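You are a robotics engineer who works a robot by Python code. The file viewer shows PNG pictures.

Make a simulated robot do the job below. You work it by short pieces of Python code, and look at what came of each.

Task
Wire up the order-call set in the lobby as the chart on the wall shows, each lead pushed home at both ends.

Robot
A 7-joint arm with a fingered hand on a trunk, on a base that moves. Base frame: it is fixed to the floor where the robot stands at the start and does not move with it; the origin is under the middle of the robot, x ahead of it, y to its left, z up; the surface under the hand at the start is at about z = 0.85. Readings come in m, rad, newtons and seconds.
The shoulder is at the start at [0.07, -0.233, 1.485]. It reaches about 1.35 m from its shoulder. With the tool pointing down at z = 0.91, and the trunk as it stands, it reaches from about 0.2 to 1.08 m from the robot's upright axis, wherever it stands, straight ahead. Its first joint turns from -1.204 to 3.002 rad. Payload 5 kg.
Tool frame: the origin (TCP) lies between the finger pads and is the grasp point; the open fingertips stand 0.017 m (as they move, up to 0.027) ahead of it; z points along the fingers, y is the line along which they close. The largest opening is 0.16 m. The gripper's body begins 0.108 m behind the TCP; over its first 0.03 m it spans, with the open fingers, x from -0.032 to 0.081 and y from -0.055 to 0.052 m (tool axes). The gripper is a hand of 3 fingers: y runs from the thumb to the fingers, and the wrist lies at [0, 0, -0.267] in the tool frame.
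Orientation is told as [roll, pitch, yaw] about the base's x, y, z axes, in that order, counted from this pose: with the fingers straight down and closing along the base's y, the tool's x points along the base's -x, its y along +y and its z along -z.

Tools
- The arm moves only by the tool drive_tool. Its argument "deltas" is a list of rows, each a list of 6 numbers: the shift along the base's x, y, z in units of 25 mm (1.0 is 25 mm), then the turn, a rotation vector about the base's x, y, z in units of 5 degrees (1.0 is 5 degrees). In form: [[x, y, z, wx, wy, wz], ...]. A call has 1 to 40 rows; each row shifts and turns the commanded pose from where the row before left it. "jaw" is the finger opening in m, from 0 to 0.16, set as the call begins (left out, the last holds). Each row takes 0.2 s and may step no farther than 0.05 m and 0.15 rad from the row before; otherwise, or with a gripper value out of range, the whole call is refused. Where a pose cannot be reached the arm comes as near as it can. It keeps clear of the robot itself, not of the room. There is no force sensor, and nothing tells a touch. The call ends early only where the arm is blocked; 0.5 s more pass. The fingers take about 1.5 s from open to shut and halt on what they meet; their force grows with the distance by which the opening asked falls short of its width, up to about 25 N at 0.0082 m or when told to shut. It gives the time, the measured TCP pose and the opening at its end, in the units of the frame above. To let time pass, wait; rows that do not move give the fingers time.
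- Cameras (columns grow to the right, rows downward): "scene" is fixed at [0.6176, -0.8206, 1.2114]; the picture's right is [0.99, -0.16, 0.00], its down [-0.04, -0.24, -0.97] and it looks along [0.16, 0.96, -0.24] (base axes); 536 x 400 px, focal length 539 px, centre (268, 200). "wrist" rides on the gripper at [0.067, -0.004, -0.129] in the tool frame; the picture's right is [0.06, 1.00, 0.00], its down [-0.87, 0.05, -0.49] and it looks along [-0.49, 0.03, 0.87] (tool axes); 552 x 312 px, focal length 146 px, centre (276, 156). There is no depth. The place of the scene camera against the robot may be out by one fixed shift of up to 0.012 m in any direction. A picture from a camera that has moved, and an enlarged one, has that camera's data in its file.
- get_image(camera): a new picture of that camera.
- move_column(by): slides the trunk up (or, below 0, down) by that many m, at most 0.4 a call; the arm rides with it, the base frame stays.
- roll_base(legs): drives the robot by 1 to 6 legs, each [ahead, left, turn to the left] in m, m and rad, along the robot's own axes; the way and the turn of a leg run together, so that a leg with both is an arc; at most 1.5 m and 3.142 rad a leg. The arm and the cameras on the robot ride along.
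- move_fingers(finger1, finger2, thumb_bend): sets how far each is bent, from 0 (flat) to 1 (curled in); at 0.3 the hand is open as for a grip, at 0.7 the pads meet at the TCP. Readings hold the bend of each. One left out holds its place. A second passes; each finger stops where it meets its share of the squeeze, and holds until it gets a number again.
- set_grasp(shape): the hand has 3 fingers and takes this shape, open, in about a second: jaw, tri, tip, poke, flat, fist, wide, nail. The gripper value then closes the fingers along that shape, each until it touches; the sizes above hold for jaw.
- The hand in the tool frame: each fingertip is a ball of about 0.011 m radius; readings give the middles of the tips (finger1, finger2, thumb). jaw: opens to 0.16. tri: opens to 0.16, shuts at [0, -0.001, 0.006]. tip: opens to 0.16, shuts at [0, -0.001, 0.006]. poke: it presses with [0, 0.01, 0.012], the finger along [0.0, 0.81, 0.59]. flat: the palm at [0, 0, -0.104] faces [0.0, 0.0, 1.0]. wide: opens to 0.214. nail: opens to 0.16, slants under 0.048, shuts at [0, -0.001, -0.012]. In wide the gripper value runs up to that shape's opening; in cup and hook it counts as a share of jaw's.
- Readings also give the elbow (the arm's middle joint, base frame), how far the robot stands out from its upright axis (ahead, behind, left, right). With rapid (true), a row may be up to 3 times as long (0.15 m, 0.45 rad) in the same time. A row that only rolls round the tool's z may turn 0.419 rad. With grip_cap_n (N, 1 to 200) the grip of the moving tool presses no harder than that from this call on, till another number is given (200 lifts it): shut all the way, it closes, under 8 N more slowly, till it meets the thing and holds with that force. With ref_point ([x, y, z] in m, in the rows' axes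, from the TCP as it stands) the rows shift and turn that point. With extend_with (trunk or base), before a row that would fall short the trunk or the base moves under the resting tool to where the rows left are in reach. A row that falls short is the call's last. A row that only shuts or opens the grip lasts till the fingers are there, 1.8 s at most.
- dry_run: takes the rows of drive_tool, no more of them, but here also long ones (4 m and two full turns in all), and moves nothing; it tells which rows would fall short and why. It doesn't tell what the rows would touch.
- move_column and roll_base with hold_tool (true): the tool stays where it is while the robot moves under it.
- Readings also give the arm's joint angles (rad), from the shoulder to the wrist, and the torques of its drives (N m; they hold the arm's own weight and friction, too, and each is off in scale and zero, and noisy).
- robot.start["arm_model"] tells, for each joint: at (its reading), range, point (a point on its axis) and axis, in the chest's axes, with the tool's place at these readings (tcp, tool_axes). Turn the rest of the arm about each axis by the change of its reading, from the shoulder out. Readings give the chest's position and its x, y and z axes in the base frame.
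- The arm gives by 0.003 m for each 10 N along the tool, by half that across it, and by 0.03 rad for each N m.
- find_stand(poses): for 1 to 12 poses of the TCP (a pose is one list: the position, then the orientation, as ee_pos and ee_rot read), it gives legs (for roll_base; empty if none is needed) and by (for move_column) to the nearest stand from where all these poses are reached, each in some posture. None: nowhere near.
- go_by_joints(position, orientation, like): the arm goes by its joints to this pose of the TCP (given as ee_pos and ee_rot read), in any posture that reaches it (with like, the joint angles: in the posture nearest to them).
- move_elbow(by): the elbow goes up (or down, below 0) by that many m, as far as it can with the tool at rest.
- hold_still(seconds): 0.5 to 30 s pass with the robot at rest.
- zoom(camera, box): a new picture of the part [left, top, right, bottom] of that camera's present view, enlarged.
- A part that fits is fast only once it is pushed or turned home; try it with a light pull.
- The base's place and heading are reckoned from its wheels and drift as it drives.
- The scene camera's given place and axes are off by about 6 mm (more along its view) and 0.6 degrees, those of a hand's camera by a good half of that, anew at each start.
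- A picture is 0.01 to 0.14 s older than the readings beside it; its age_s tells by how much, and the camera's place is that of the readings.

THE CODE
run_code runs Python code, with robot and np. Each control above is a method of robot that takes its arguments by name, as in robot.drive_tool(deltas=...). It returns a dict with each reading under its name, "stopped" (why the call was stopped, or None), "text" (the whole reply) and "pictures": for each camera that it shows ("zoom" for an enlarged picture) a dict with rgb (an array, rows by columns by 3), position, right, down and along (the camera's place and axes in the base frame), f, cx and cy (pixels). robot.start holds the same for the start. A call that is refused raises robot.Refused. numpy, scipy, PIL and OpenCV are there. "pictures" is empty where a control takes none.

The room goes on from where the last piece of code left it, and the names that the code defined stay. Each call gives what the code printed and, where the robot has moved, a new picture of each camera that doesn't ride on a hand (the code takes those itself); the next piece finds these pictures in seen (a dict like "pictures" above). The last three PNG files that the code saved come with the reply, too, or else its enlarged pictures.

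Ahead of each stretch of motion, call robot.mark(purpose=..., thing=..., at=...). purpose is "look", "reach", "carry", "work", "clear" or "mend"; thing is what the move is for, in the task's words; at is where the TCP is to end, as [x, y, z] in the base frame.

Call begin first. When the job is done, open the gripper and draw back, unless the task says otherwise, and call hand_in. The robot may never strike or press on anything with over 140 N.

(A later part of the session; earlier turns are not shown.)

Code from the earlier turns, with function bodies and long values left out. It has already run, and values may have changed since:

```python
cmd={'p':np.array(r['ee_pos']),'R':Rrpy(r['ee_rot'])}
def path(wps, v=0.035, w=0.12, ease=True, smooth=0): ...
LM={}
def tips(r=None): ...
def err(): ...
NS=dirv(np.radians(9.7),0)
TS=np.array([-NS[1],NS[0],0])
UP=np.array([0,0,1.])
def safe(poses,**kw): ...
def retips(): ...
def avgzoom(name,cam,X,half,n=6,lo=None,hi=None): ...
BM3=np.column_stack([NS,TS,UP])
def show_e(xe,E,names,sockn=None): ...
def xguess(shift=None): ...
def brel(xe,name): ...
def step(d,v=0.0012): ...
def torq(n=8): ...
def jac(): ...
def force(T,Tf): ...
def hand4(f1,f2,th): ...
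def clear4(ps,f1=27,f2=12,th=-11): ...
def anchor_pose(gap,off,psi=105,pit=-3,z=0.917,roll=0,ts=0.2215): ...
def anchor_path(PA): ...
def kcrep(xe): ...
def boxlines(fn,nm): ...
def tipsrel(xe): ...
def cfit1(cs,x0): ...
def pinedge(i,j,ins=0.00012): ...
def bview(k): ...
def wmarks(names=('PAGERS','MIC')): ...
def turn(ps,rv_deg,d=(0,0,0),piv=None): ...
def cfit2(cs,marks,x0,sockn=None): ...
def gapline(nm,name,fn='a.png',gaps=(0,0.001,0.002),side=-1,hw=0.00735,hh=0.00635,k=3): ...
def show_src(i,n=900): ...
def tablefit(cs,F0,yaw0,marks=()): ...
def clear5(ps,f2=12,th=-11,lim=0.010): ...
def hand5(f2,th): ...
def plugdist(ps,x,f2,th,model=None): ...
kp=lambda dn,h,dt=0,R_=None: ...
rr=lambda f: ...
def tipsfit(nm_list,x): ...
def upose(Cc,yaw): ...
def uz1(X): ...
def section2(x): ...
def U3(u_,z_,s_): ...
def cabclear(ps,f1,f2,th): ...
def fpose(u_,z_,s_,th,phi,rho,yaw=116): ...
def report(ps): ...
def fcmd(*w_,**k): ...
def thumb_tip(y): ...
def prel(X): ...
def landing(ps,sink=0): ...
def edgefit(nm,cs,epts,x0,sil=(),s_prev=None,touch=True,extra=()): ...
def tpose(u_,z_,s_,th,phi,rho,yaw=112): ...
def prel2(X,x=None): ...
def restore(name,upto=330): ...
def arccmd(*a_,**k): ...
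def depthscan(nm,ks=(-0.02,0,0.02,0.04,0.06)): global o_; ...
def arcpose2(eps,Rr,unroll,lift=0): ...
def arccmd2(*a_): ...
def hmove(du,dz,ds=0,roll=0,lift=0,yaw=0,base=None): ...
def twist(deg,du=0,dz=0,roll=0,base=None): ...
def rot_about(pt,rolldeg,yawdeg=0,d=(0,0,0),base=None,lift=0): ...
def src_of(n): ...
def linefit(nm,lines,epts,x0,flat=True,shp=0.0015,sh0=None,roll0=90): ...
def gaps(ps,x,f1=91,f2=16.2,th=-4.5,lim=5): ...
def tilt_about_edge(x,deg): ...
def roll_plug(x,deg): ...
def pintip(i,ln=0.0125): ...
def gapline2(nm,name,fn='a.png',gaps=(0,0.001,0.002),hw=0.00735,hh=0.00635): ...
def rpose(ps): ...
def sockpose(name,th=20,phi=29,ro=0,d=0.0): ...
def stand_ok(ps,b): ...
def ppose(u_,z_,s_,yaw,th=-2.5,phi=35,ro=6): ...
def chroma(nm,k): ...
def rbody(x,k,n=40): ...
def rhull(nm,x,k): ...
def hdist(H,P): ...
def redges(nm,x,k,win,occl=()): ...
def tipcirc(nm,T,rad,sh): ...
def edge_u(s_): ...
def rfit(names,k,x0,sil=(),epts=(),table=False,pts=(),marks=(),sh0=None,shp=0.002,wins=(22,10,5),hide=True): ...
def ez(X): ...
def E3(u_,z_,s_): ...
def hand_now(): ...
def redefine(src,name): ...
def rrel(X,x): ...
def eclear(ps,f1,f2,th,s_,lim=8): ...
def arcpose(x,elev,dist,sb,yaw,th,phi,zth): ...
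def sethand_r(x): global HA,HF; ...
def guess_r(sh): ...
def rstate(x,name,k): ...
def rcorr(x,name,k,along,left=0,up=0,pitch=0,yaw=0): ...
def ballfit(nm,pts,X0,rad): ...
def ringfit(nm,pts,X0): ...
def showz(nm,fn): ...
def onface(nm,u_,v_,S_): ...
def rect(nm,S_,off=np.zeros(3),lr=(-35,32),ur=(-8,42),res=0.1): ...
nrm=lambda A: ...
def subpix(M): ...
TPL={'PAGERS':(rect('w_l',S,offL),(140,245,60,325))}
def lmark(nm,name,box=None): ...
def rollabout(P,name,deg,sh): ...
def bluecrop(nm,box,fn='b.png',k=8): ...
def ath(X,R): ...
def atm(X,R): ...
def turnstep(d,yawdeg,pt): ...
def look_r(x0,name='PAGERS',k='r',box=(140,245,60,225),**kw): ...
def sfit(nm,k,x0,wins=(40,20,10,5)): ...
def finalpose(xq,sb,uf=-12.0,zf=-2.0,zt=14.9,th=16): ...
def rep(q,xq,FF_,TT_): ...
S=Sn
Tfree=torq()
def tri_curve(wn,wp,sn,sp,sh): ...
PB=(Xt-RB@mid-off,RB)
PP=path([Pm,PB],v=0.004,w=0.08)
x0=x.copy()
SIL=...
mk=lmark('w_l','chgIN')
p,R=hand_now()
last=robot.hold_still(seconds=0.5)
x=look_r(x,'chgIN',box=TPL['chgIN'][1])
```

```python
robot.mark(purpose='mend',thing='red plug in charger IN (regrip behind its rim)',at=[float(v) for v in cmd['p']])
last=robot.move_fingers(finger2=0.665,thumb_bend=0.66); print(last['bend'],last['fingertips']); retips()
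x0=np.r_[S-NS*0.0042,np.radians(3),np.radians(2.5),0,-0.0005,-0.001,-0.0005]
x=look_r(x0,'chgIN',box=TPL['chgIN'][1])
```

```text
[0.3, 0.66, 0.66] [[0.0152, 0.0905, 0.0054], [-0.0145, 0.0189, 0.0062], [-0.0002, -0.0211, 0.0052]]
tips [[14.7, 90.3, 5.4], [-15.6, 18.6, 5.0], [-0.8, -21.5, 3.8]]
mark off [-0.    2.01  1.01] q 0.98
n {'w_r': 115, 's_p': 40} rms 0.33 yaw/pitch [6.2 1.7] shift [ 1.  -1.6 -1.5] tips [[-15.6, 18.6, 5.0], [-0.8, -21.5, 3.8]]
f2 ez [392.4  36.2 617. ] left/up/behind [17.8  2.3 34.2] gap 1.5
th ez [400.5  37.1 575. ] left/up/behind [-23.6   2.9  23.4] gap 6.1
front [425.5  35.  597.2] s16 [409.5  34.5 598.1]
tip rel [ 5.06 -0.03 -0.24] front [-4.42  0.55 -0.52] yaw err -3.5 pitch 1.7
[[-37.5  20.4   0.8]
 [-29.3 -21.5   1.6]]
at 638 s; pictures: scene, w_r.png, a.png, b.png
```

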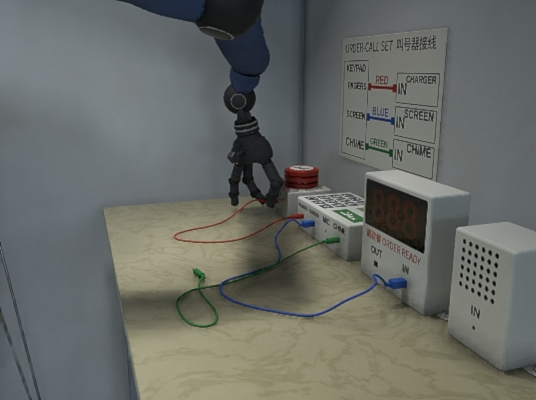

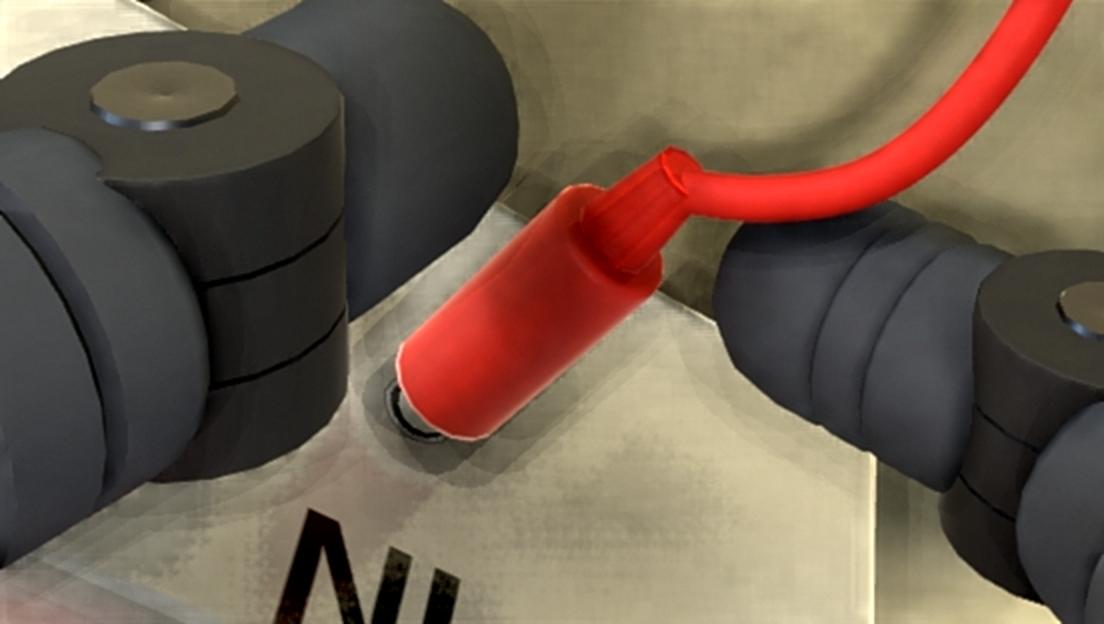

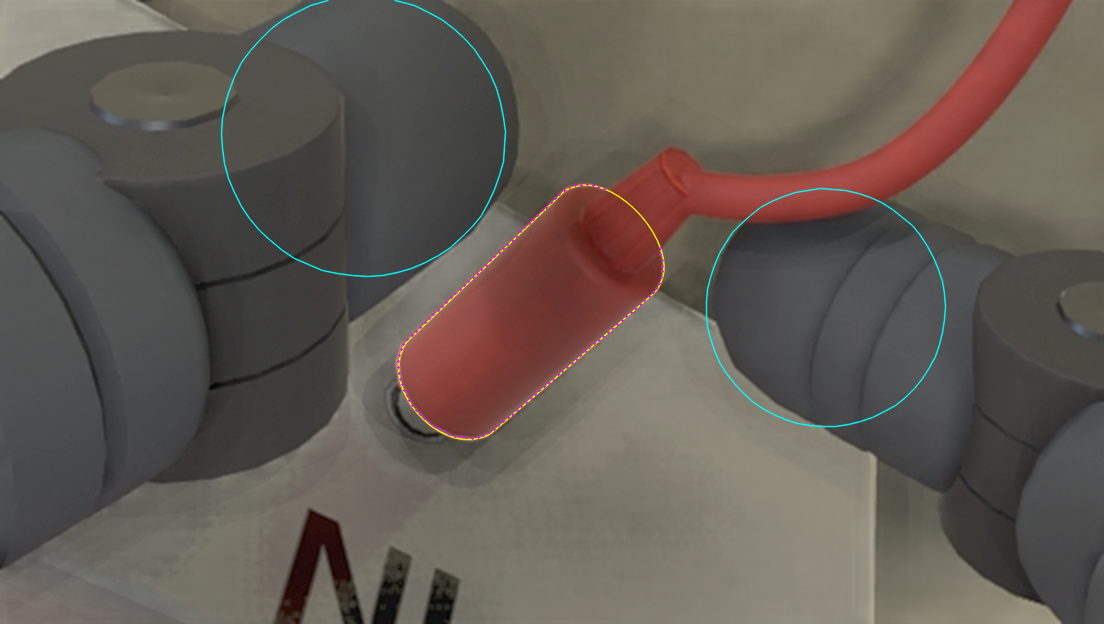

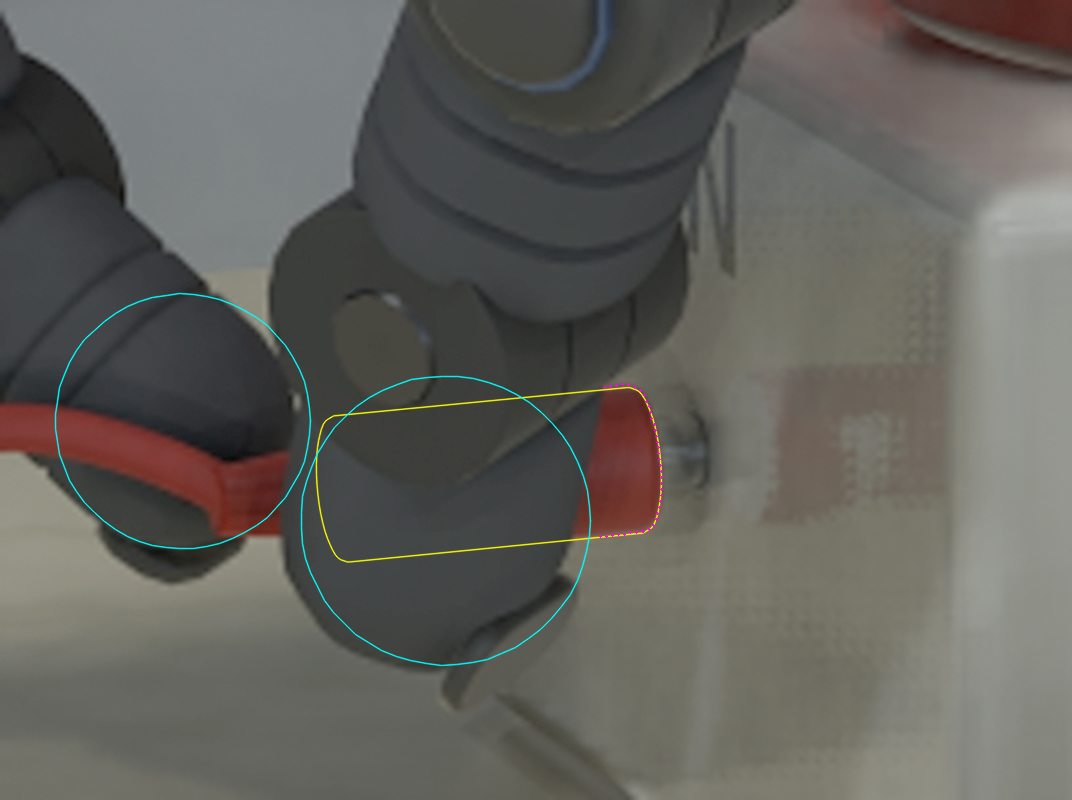

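```python
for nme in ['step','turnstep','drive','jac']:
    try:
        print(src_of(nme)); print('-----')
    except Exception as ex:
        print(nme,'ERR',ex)
print({k:v for k,v in last.items() if k not in ('text','pictures')})
print(S, np.degrees(x[3:5]))
x=look_r(x,'chgIN','r',box=TPL['chgIN'][1])
```

```text
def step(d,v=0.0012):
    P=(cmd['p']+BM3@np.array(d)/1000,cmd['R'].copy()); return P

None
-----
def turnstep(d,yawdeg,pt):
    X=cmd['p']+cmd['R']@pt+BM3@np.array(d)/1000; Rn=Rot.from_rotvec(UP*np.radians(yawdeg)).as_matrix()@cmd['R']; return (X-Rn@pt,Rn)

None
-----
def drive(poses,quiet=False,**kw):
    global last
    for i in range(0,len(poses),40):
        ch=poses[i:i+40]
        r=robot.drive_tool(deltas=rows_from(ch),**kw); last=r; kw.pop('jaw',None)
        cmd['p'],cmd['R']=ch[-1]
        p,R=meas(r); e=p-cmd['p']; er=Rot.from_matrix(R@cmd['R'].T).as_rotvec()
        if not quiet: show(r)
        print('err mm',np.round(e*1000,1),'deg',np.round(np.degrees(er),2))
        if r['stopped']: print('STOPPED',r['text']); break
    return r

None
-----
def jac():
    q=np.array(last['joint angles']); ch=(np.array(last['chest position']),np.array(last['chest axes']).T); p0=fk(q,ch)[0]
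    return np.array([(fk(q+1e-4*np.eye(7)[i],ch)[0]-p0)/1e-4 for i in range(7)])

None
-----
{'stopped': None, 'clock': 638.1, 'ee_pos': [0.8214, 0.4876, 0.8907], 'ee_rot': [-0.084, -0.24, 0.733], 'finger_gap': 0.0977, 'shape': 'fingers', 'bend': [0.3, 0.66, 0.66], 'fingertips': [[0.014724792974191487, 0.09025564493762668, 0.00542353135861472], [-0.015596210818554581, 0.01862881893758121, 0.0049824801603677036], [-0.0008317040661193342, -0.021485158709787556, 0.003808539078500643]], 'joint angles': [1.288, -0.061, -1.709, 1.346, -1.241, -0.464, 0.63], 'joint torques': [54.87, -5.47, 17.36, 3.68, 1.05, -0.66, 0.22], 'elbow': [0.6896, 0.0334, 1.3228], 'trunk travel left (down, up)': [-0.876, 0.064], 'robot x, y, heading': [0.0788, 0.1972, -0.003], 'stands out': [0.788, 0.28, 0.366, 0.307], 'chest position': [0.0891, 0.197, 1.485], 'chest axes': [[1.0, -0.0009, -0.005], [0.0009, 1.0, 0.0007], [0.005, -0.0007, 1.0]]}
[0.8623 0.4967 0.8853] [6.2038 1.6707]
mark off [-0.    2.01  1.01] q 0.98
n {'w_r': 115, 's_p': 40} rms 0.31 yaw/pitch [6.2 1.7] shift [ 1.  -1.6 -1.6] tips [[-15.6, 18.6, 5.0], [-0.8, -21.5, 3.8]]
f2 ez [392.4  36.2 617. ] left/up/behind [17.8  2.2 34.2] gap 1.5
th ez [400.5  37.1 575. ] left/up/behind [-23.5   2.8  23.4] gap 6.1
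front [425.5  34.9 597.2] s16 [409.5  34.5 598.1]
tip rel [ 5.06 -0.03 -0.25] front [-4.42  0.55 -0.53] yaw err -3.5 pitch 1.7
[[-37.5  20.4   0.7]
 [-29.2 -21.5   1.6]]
at 638 s; pictures: w_r.png, a.png, b.png
```

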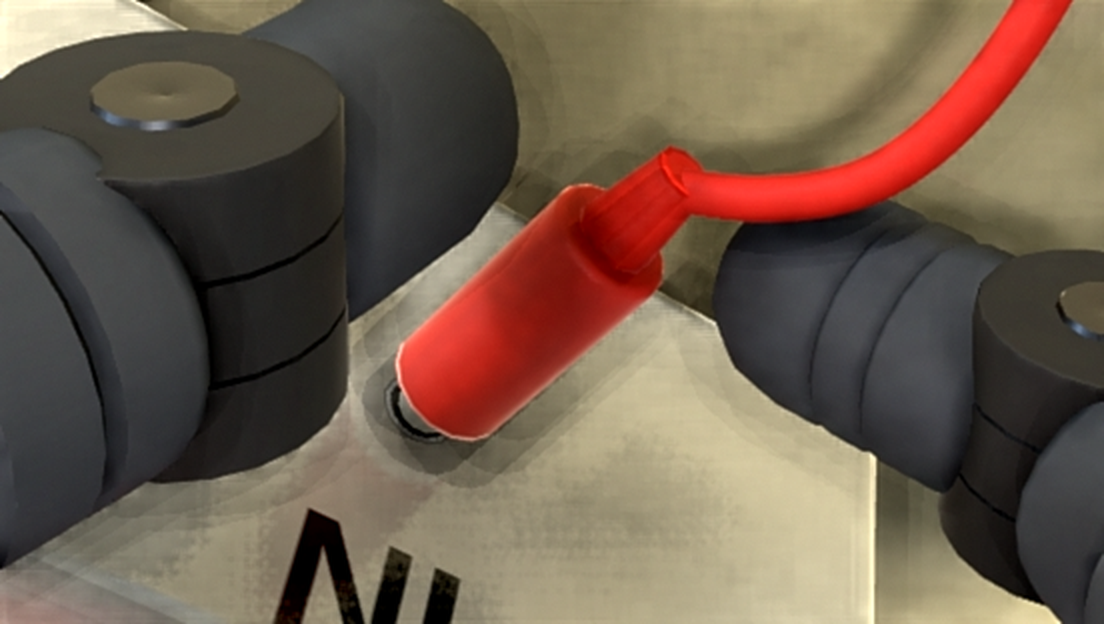

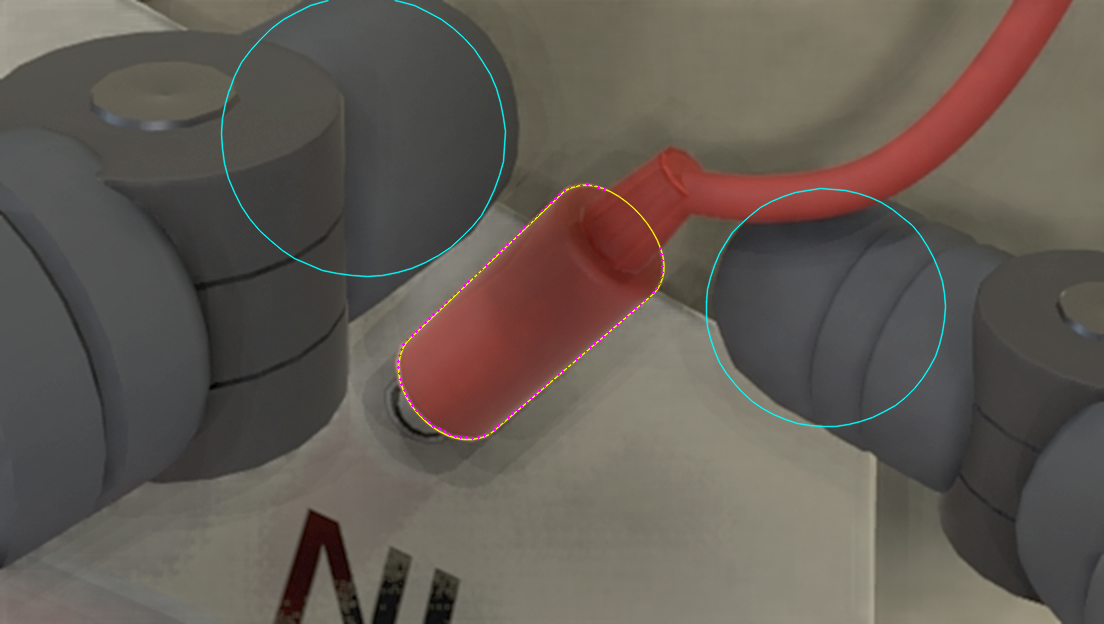

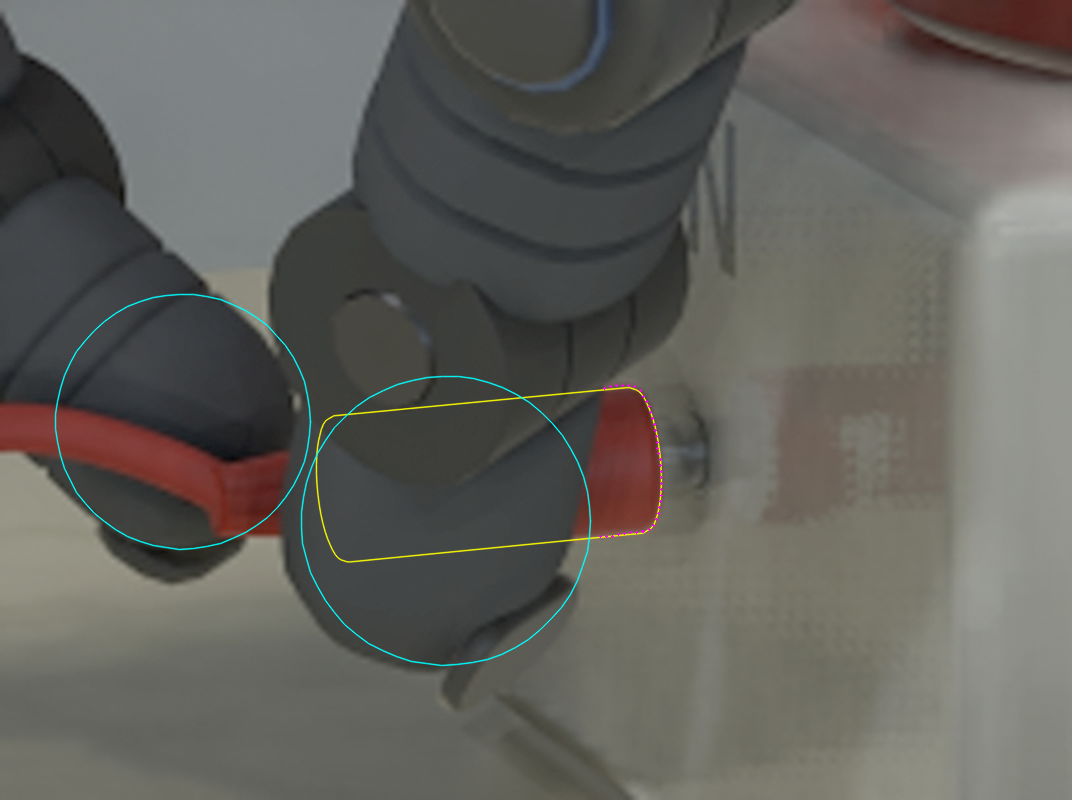

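```python
P=step((0.3,0.3,-2.5))
robot.mark(purpose='reach',thing='red lead plug in the charger IN socket',at=P[0].tolist())
safe(path([P],v=0.0015))
J=jac(); Tfree=torq()
last=robot.move_fingers(finger2=0.705,thumb_bend=0.708); print(last['bend'],last['fingertips'])
last=robot.hold_still(seconds=0.5); print(last['bend']); retips()
x=look_r(x,'chgIN','r',box=TPL['chgIN'][1]); print(force(torq(),Tfree))
```

```text
err mm [0.4 0.3 2.3] deg [-0.24 -0.11  0.17]
[0.3, 0.7, 0.7] [[0.0152, 0.0905, 0.0054], [-0.0151, 0.0112, 0.0078], [0.0007, -0.0119, 0.005]]
[0.3, 0.7, 0.7]
tips [[14.8, 90.4, 5.3], [-15.7, 10.6, 5.7], [-0.7, -11.5, 3.6]]
mark off [-0.    0.07  2.45] q 0.99
n {'w_r': 53, 's_p': 75} rms 1.86 yaw/pitch [5.4 3.5] shift [-44.6 -25.4  38.7] tips [[-15.7, 10.6, 5.7], [-0.7, -11.5, 3.6]]
f2 ez [348.4  73.9 593.1] left/up/behind [-12.3  44.2  75. ] gap 29.4
th ez [346.8  74.2 566.4] left/up/behind [-39.   44.5  74.4] gap 41.6
front [426.7  34.4 599.8] s16 [410.8  33.4 600.9]
tip rel [ 6.27  2.45 -0.51] front [-3.19  3.16 -1.09] yaw err -4.3 pitch 3.5
[[-81.5  -3.3  38.4]
 [-82.9 -30.   38.8]]
(array([ 2.2, -0.9,  0.7]), array([0.9, 0.7, 1.7]))
at 640 s; pictures: scene, w_r.png, a.png, b.png
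```

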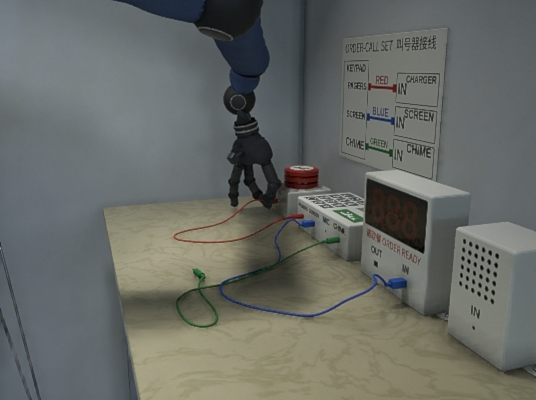

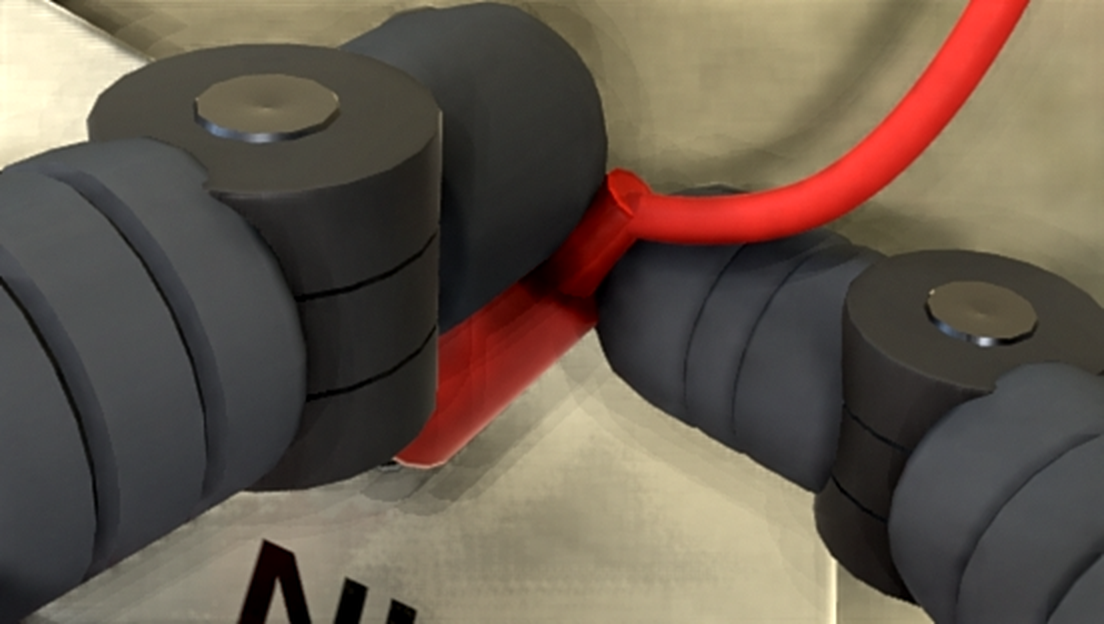

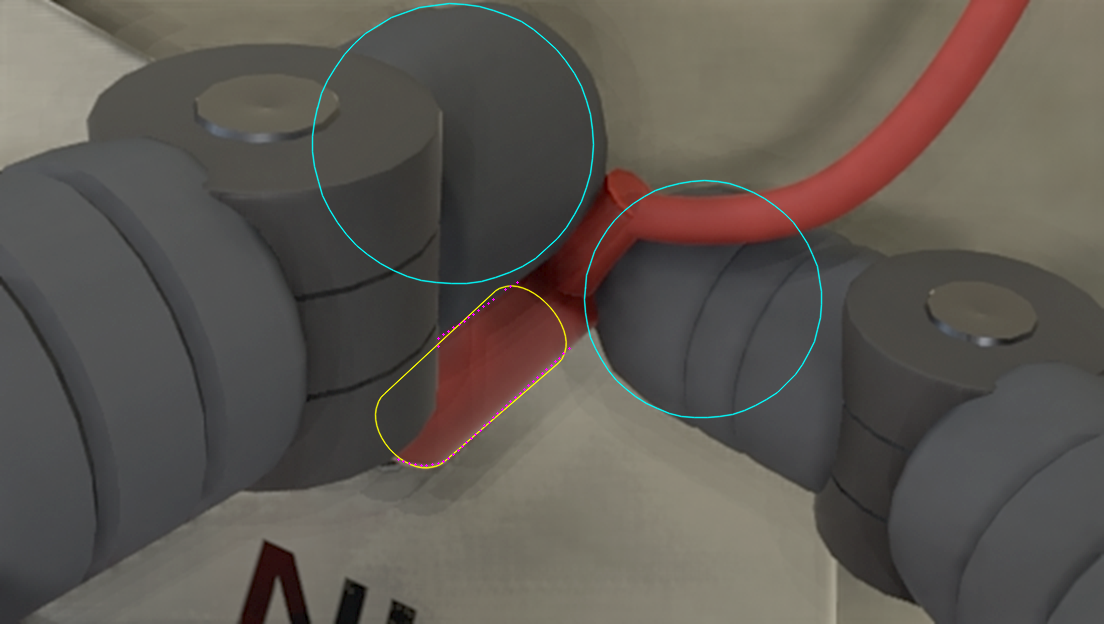

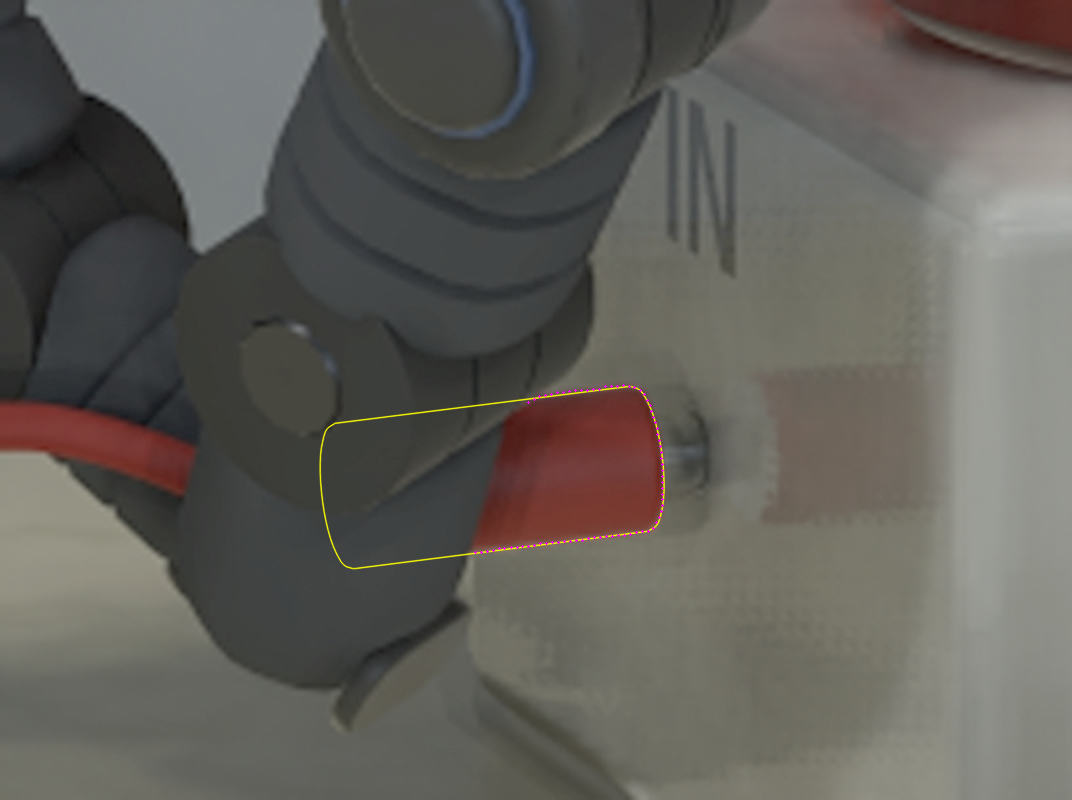

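```python
print(last['ee_pos'],cmd['p'],err()*1000)
x0=np.r_[S-NS*0.0044+TS*0.0005-UP*0.0005,np.radians([6.2,2.5]),0,0.001,-0.0016,-0.0016]
mk=lmark('w_l','chgIN',box=TPL['chgIN'][1]); print(mk)
sil=[('w_r',2,607,150),('w_r',2,592,78),('w_r',2,545,24),('w_r',2,590,215),('w_r',1,598,300),('w_r',1,610,355),('w_r',1,612,262),
     ('s_p',2,320,687),('s_p',2,250,668),('s_p',2,200,625),('s_p',2,178,545)]
x,Tw,tj=rfit(['w_r','s_p'],'r',x0,sil=sil,wins=(8,5,4),shp=0.001,marks=[mk]*4)
rstate(x,'chgIN','r'); print(((Tw-S)@BM3*1000).round(1))
```

```text
[0.8208, 0.4877, 0.8883] [0.8201 0.4882 0.8865] [ 0.696  -0.4769  1.7694]
mark off [-0.    0.07  2.45] q 0.99
('w_l', array([0.8623, 0.4967, 0.8853]), 532.5300344128652, 113.34232605265609)
n {'w_r': 41, 's_p': 73} rms 0.38 yaw/pitch [7.1 2.8] shift [-1.1 -0.7 -1.4] tips [[-15.9, 11.9, 5.1], [-0.5, -10.1, 4.1]]
f2 ez [395.   34.3 611.5] left/up/behind [13.1  0.8 31.3] gap -3.4
th ez [393.3  33.4 584.6] left/up/behind [-13.8  -0.1  31.7] gap -3.8
front [425.6  35.1 597.1] s16 [409.6  34.3 597.8]
tip rel [5.17 0.07 0.05] front [-4.31  0.49 -0.41] yaw err -2.6 pitch 2.8
[[-35.   14.9  -1.2]
 [-36.5 -11.9  -2. ]]
at 640 s; pictures: a.png, b.png
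```

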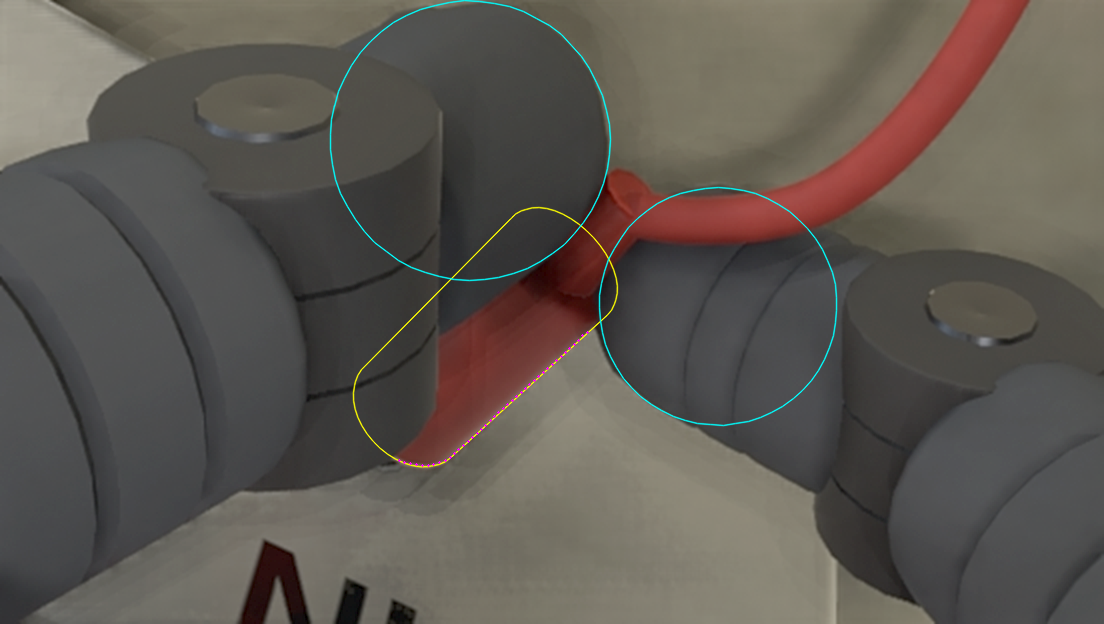

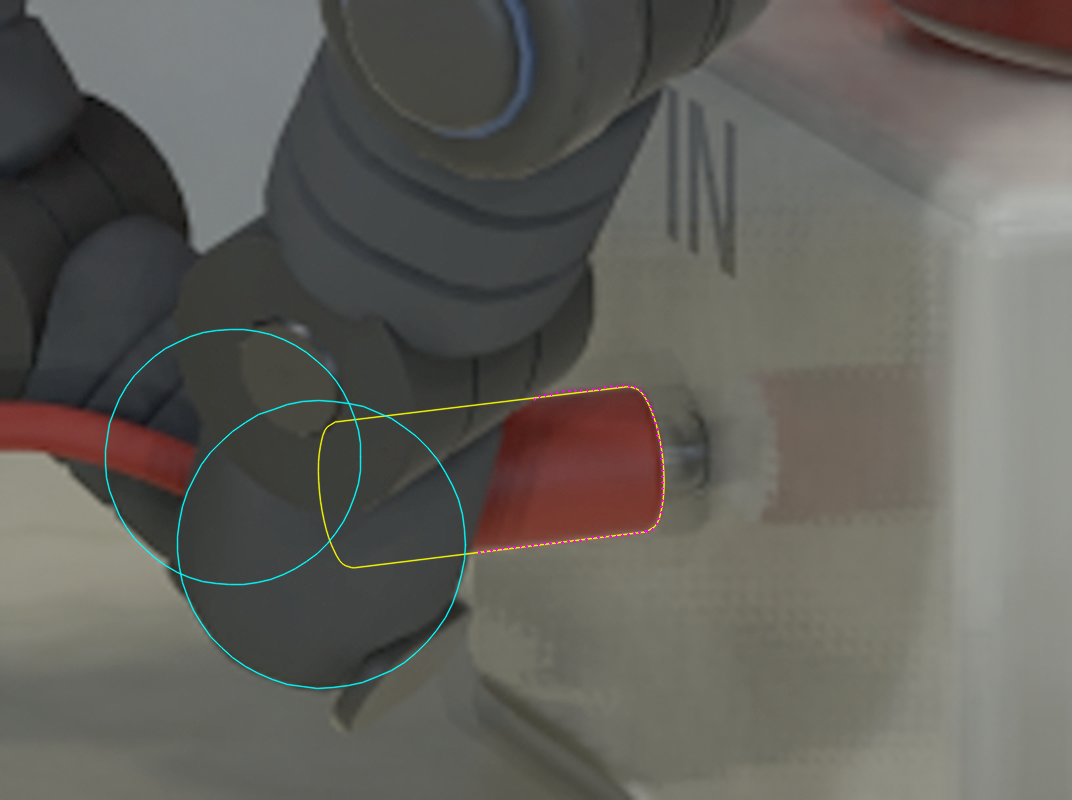

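```python
Pb=(cmd['p'].copy(),cmd['R'].copy())
def rel(d): return (Pb[0]+BM3@np.array(d)/1000,Pb[1].copy())
W=[rel((1,-1.5,1.3)),rel((3,-2.5,1.5)),rel((6,-3.4,1.5))]
robot.mark(purpose='work',thing='red lead plug, pushed home in the charger IN socket',at=W[-1][0].tolist())
safe(W); print(force(torq(),Tfree),last['bend']); retips()
def look_s(x0,name,k,sil=(),wins=(14,8,5),shp=0.001,box=None):
    S_=LM[name]; T=tips(); Xc=T[1:].mean(0)+NS*0.012
    avgzoom('w_l','wrist',S_+UP*0.022+TS*0.003,42,4); mk=lmark('w_l',name,box=box or TPL[name][1])
    avgzoom('s_p','scene',S_-NS*0.016,17,6); avgzoom('w_r','wrist',Xc,46,5)
    x,Tw,tj=rfit(['w_r','s_p'],k,x0,table=False,wins=wins,shp=shp,marks=[mk]*4,sil=sil)
    rstate(x,name,k); print(((Tw-S_)@BM3*1000).round(1)); return x
x1=x.copy(); x1[:3]+=NS*0.0015
x=look_s(x1,'chgIN','r')
```

```text
err mm [1.1 1.  0.8] deg [-0.23  0.05  0.2 ]
(array([ 2.5, -2.5, -2.5]), array([0.9, 0.7, 1.7])) [0.3, 0.69, 0.67]
tips [[14.8, 90.5, 5.2], [-15.6, 10.7, 4.8], [-0.8, -16.4, 3.7]]
mark off [-0.    1.23  0.73] q 0.99
n {'w_r': 57, 's_p': 36} rms 0.73 yaw/pitch [8.  1.8] shift [-0.5 -1.7  0.1] tips [[-15.6, 10.7, 4.8], [-0.8, -16.4, 3.7]]
f2 ez [401.4  36.2 607.6] left/up/behind [11.2  2.2 25.3] gap -5.0
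th ez [402.7  36.  576.7] left/up/behind [-19.6   1.9  22.9] gap 2.1
front [426.3  34.8 595.7] s16 [410.3  34.3 596.1]
tip rel [ 5.9  -1.23 -0.4 ] front [-3.59 -0.95 -0.69] yaw err -1.7 pitch 1.8
[[-28.6  11.    0.8]
 [-27.1 -19.9   0.5]]
at 642 s; pictures: scene, w_r.png, a.png, b.png
```

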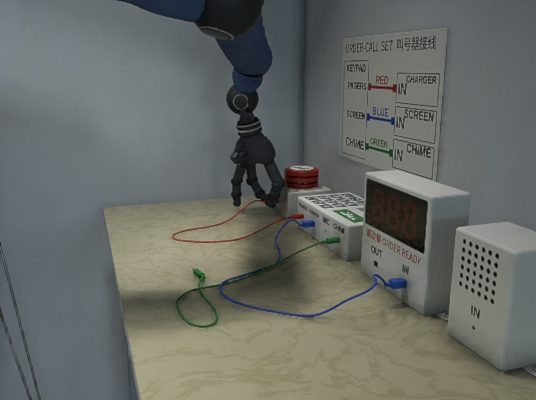

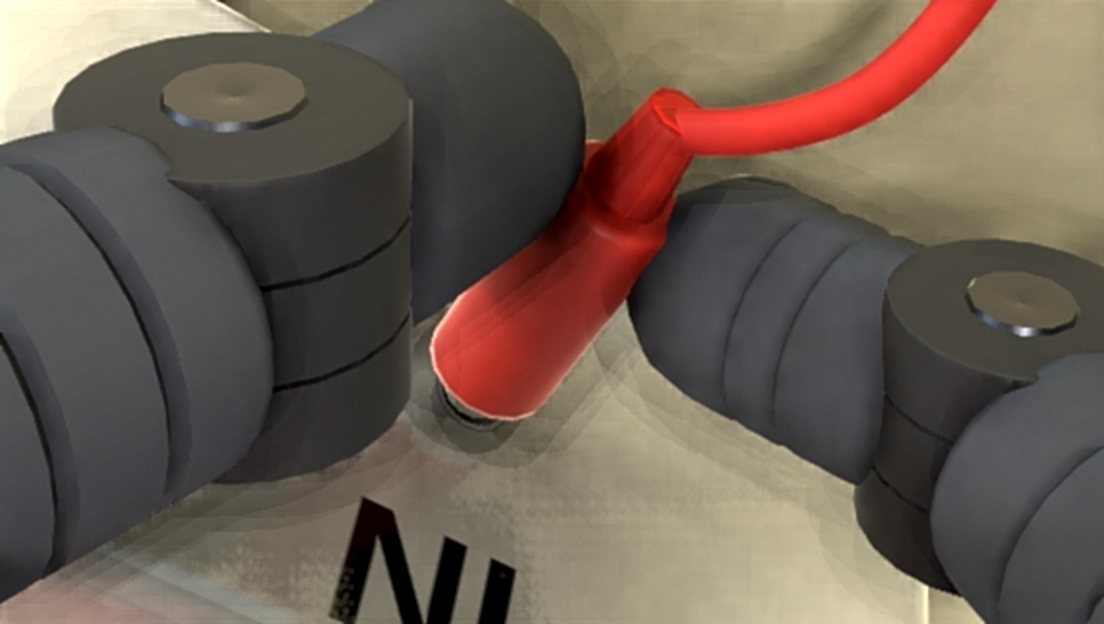

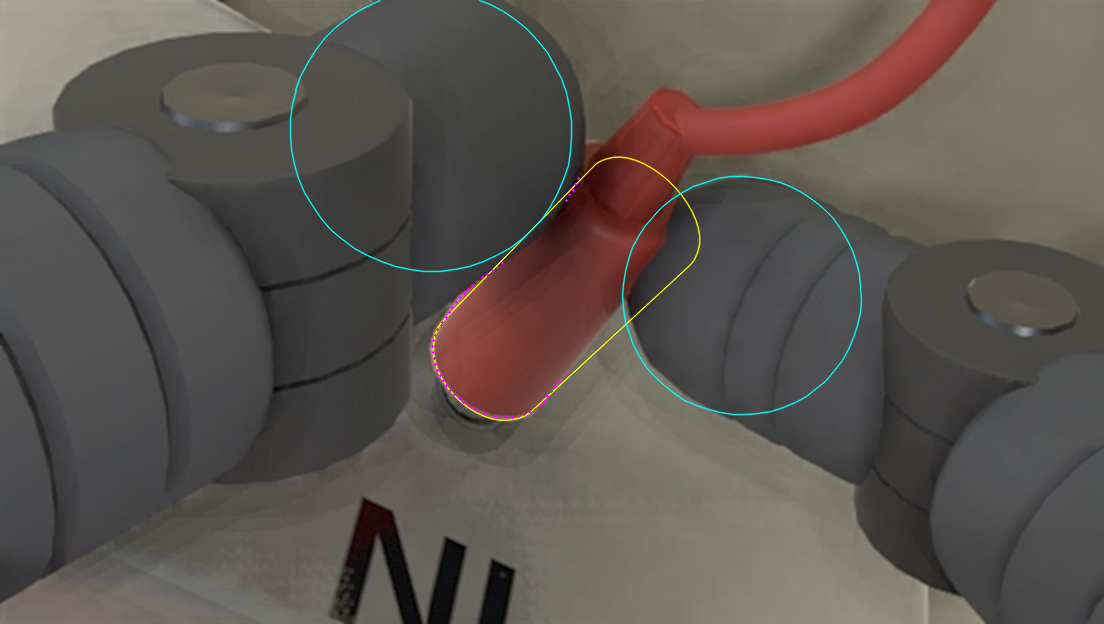

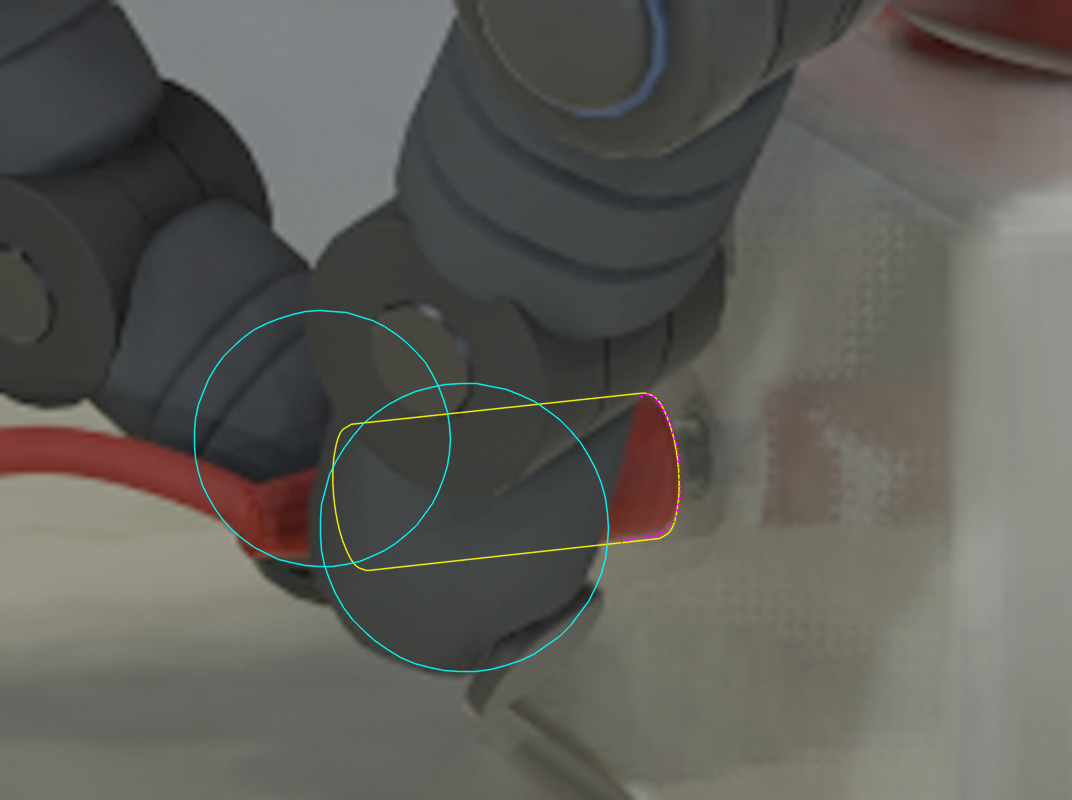

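```python
import linecache, re
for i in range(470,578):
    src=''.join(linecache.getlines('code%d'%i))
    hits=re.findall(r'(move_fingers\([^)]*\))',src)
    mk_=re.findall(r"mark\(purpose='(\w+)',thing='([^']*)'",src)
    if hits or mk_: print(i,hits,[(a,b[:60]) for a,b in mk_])
x1=x.copy(); x1[3]=np.radians(14)
mk=lmark('w_l','chgIN',box=TPL['chgIN'][1])
sil=[('w_r',2,585,125),('w_r',2,570,60),('w_r',2,520,12),('w_r',1,630,300),('w_r',1,645,355),('s_p',2,470,677),('s_p',2,380,655),('s_p',2,330,605),('s_p',2,310,530)]
x,Tw,tj=rfit(['w_r','s_p'],'r',x1,sil=sil,wins=(20,10,5,4),shp=0.001,marks=[mk]*4,hide=False)
rstate(x,'chgIN','r'); print(((Tw-S)@BM3*1000).round(1))
```

```text
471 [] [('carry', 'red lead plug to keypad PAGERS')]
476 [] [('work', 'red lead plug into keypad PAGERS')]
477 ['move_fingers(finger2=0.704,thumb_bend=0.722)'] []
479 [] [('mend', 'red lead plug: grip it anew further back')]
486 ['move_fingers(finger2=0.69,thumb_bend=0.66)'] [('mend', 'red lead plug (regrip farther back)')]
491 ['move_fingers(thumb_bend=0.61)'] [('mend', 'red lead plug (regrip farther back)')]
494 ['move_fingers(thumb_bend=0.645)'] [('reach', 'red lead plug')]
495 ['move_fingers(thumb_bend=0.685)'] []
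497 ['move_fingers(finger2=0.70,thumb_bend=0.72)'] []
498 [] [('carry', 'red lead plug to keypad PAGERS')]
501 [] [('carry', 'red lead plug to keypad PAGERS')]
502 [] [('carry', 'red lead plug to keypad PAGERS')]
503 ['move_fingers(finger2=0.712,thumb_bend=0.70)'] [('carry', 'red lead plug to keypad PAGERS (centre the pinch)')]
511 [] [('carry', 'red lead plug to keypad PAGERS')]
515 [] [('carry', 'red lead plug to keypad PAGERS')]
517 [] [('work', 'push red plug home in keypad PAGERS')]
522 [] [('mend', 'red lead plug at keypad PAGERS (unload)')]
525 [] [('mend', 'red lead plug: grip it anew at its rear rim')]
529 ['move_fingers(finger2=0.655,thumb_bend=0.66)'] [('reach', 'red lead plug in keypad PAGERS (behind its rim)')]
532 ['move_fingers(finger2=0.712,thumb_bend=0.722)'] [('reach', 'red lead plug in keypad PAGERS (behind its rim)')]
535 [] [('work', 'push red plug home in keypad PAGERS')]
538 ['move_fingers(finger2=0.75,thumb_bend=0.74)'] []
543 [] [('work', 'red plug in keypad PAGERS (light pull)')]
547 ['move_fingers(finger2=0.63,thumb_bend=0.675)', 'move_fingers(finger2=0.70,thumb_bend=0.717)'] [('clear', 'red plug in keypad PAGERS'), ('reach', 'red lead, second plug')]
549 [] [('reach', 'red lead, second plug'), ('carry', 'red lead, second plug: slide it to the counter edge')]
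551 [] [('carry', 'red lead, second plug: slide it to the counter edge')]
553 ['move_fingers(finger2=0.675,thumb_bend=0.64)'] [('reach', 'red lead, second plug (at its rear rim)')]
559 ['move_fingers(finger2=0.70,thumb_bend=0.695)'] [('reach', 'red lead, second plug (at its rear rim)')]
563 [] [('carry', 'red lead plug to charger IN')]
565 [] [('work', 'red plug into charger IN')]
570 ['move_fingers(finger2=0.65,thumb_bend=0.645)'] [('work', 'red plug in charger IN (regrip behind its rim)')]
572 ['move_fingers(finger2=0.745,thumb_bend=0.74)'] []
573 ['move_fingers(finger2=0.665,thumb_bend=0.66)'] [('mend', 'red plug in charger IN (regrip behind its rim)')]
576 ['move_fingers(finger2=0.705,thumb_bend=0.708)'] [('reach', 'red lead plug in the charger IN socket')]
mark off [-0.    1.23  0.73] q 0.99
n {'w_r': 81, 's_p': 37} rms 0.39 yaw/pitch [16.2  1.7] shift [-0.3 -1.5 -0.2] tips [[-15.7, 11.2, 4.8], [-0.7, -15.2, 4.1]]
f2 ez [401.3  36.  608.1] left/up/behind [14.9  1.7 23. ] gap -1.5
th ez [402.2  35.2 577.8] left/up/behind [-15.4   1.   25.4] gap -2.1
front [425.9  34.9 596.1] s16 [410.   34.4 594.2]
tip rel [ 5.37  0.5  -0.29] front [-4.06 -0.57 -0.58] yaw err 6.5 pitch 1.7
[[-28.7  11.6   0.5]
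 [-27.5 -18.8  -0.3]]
at 642 s; pictures: a.png, b.png
```

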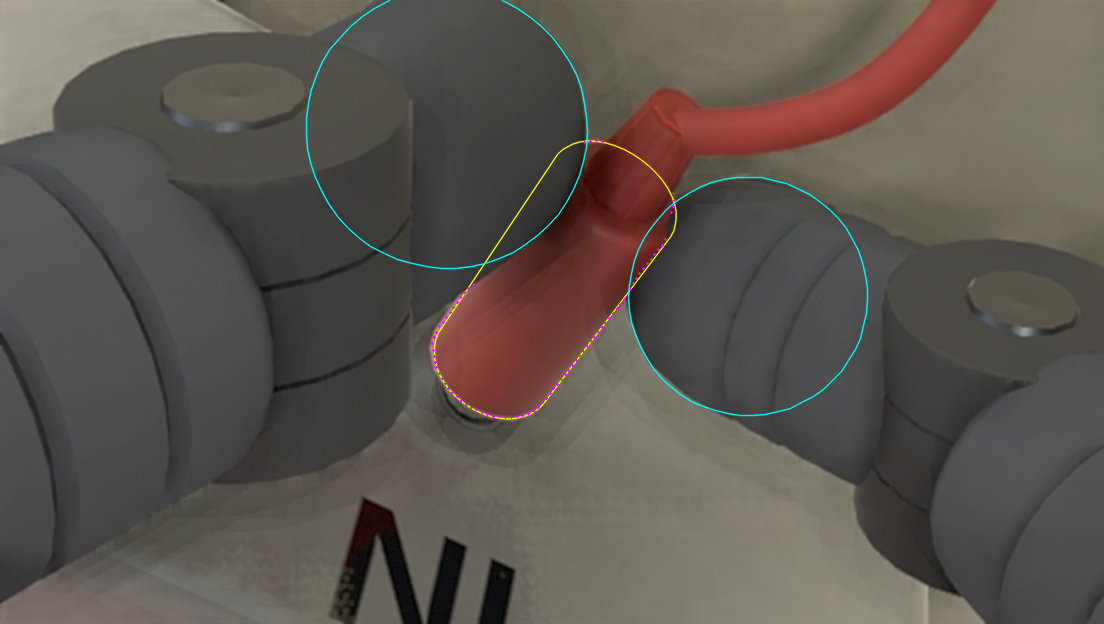

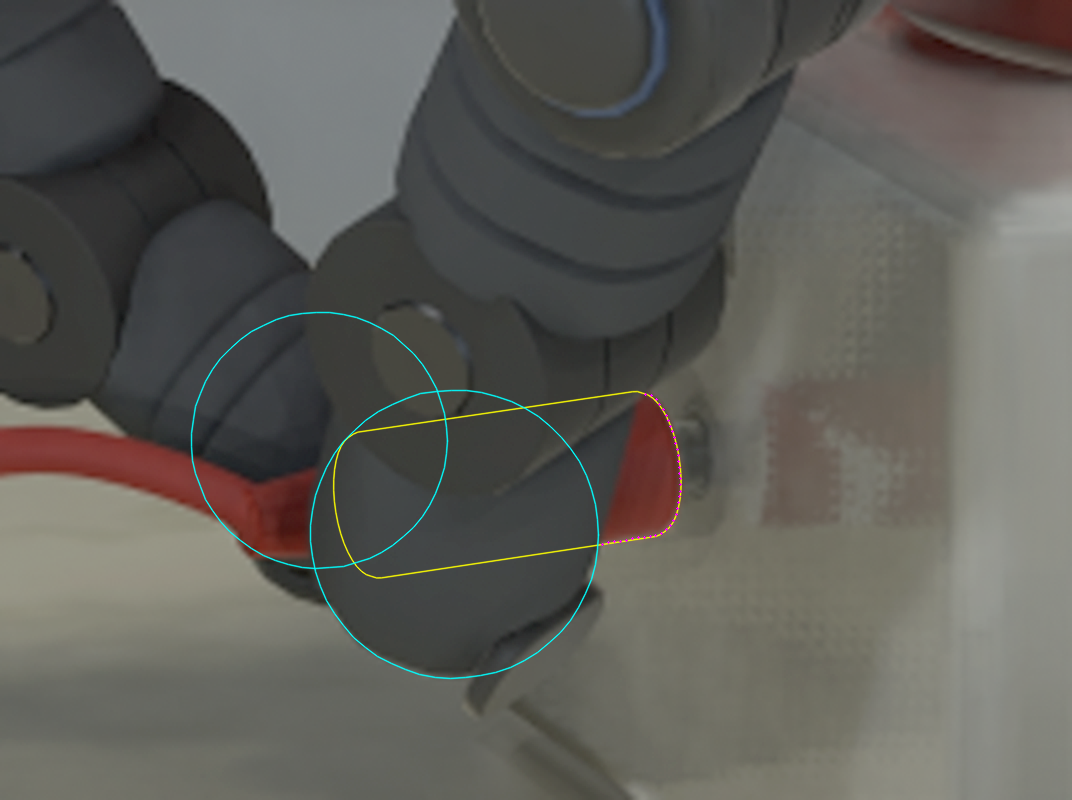

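```python
P=rel((-0.6,-0.6,0.0))
robot.mark(purpose='mend',thing='red plug in charger IN (regrip behind its rim)',at=P[0].tolist())
last=robot.move_fingers(finger2=0.665,thumb_bend=0.655); print(last['bend'],last['fingertips'])
safe([rel((4.5,-2.0,1.1)),rel((1.5,-1.0,0.4)),P]); retips()
x1=x.copy(); x1[3]=np.radians(7.5)
x=look_s(x1,'chgIN','r',wins=(30,15,8,5))
```

```text
[0.3, 0.66, 0.64] [[0.0152, 0.0905, 0.0054], [-0.0145, 0.019, 0.0057], [0.0004, -0.0235, 0.0045]]
err mm [0.7 0.2 1.4] deg [-0.24 -0.11  0.17]
tips [[14.6, 90.4, 5.3], [-15.5, 18.6, 4.9], [-0.8, -22.6, 3.7]]
mark off [0.   1.39 0.98] q 0.98
n {'w_r': 115, 's_p': 37} rms 0.16 yaw/pitch [14.5  1.6] shift [-0.3 -1.6 -0.5] tips [[-15.5, 18.6, 4.9], [-0.8, -22.6, 3.7]]
f2 ez [391.7  33.  617.2] left/up/behind [24.1 -0.9 32.3] gap 7.6
th ez [400.3  34.  574.4] left/up/behind [-19.4  -0.1  27.1] gap 1.8
front [425.8  34.9 596.1] s16 [409.9  34.4 594.7]
tip rel [ 5.37  0.23 -0.31] front [-4.09 -0.57 -0.58] yaw err 4.8 pitch 1.6
[[-38.3  20.7  -2.4]
 [-29.5 -22.2  -1.4]]
at 643 s; pictures: scene, w_r.png, a.png, b.png
```

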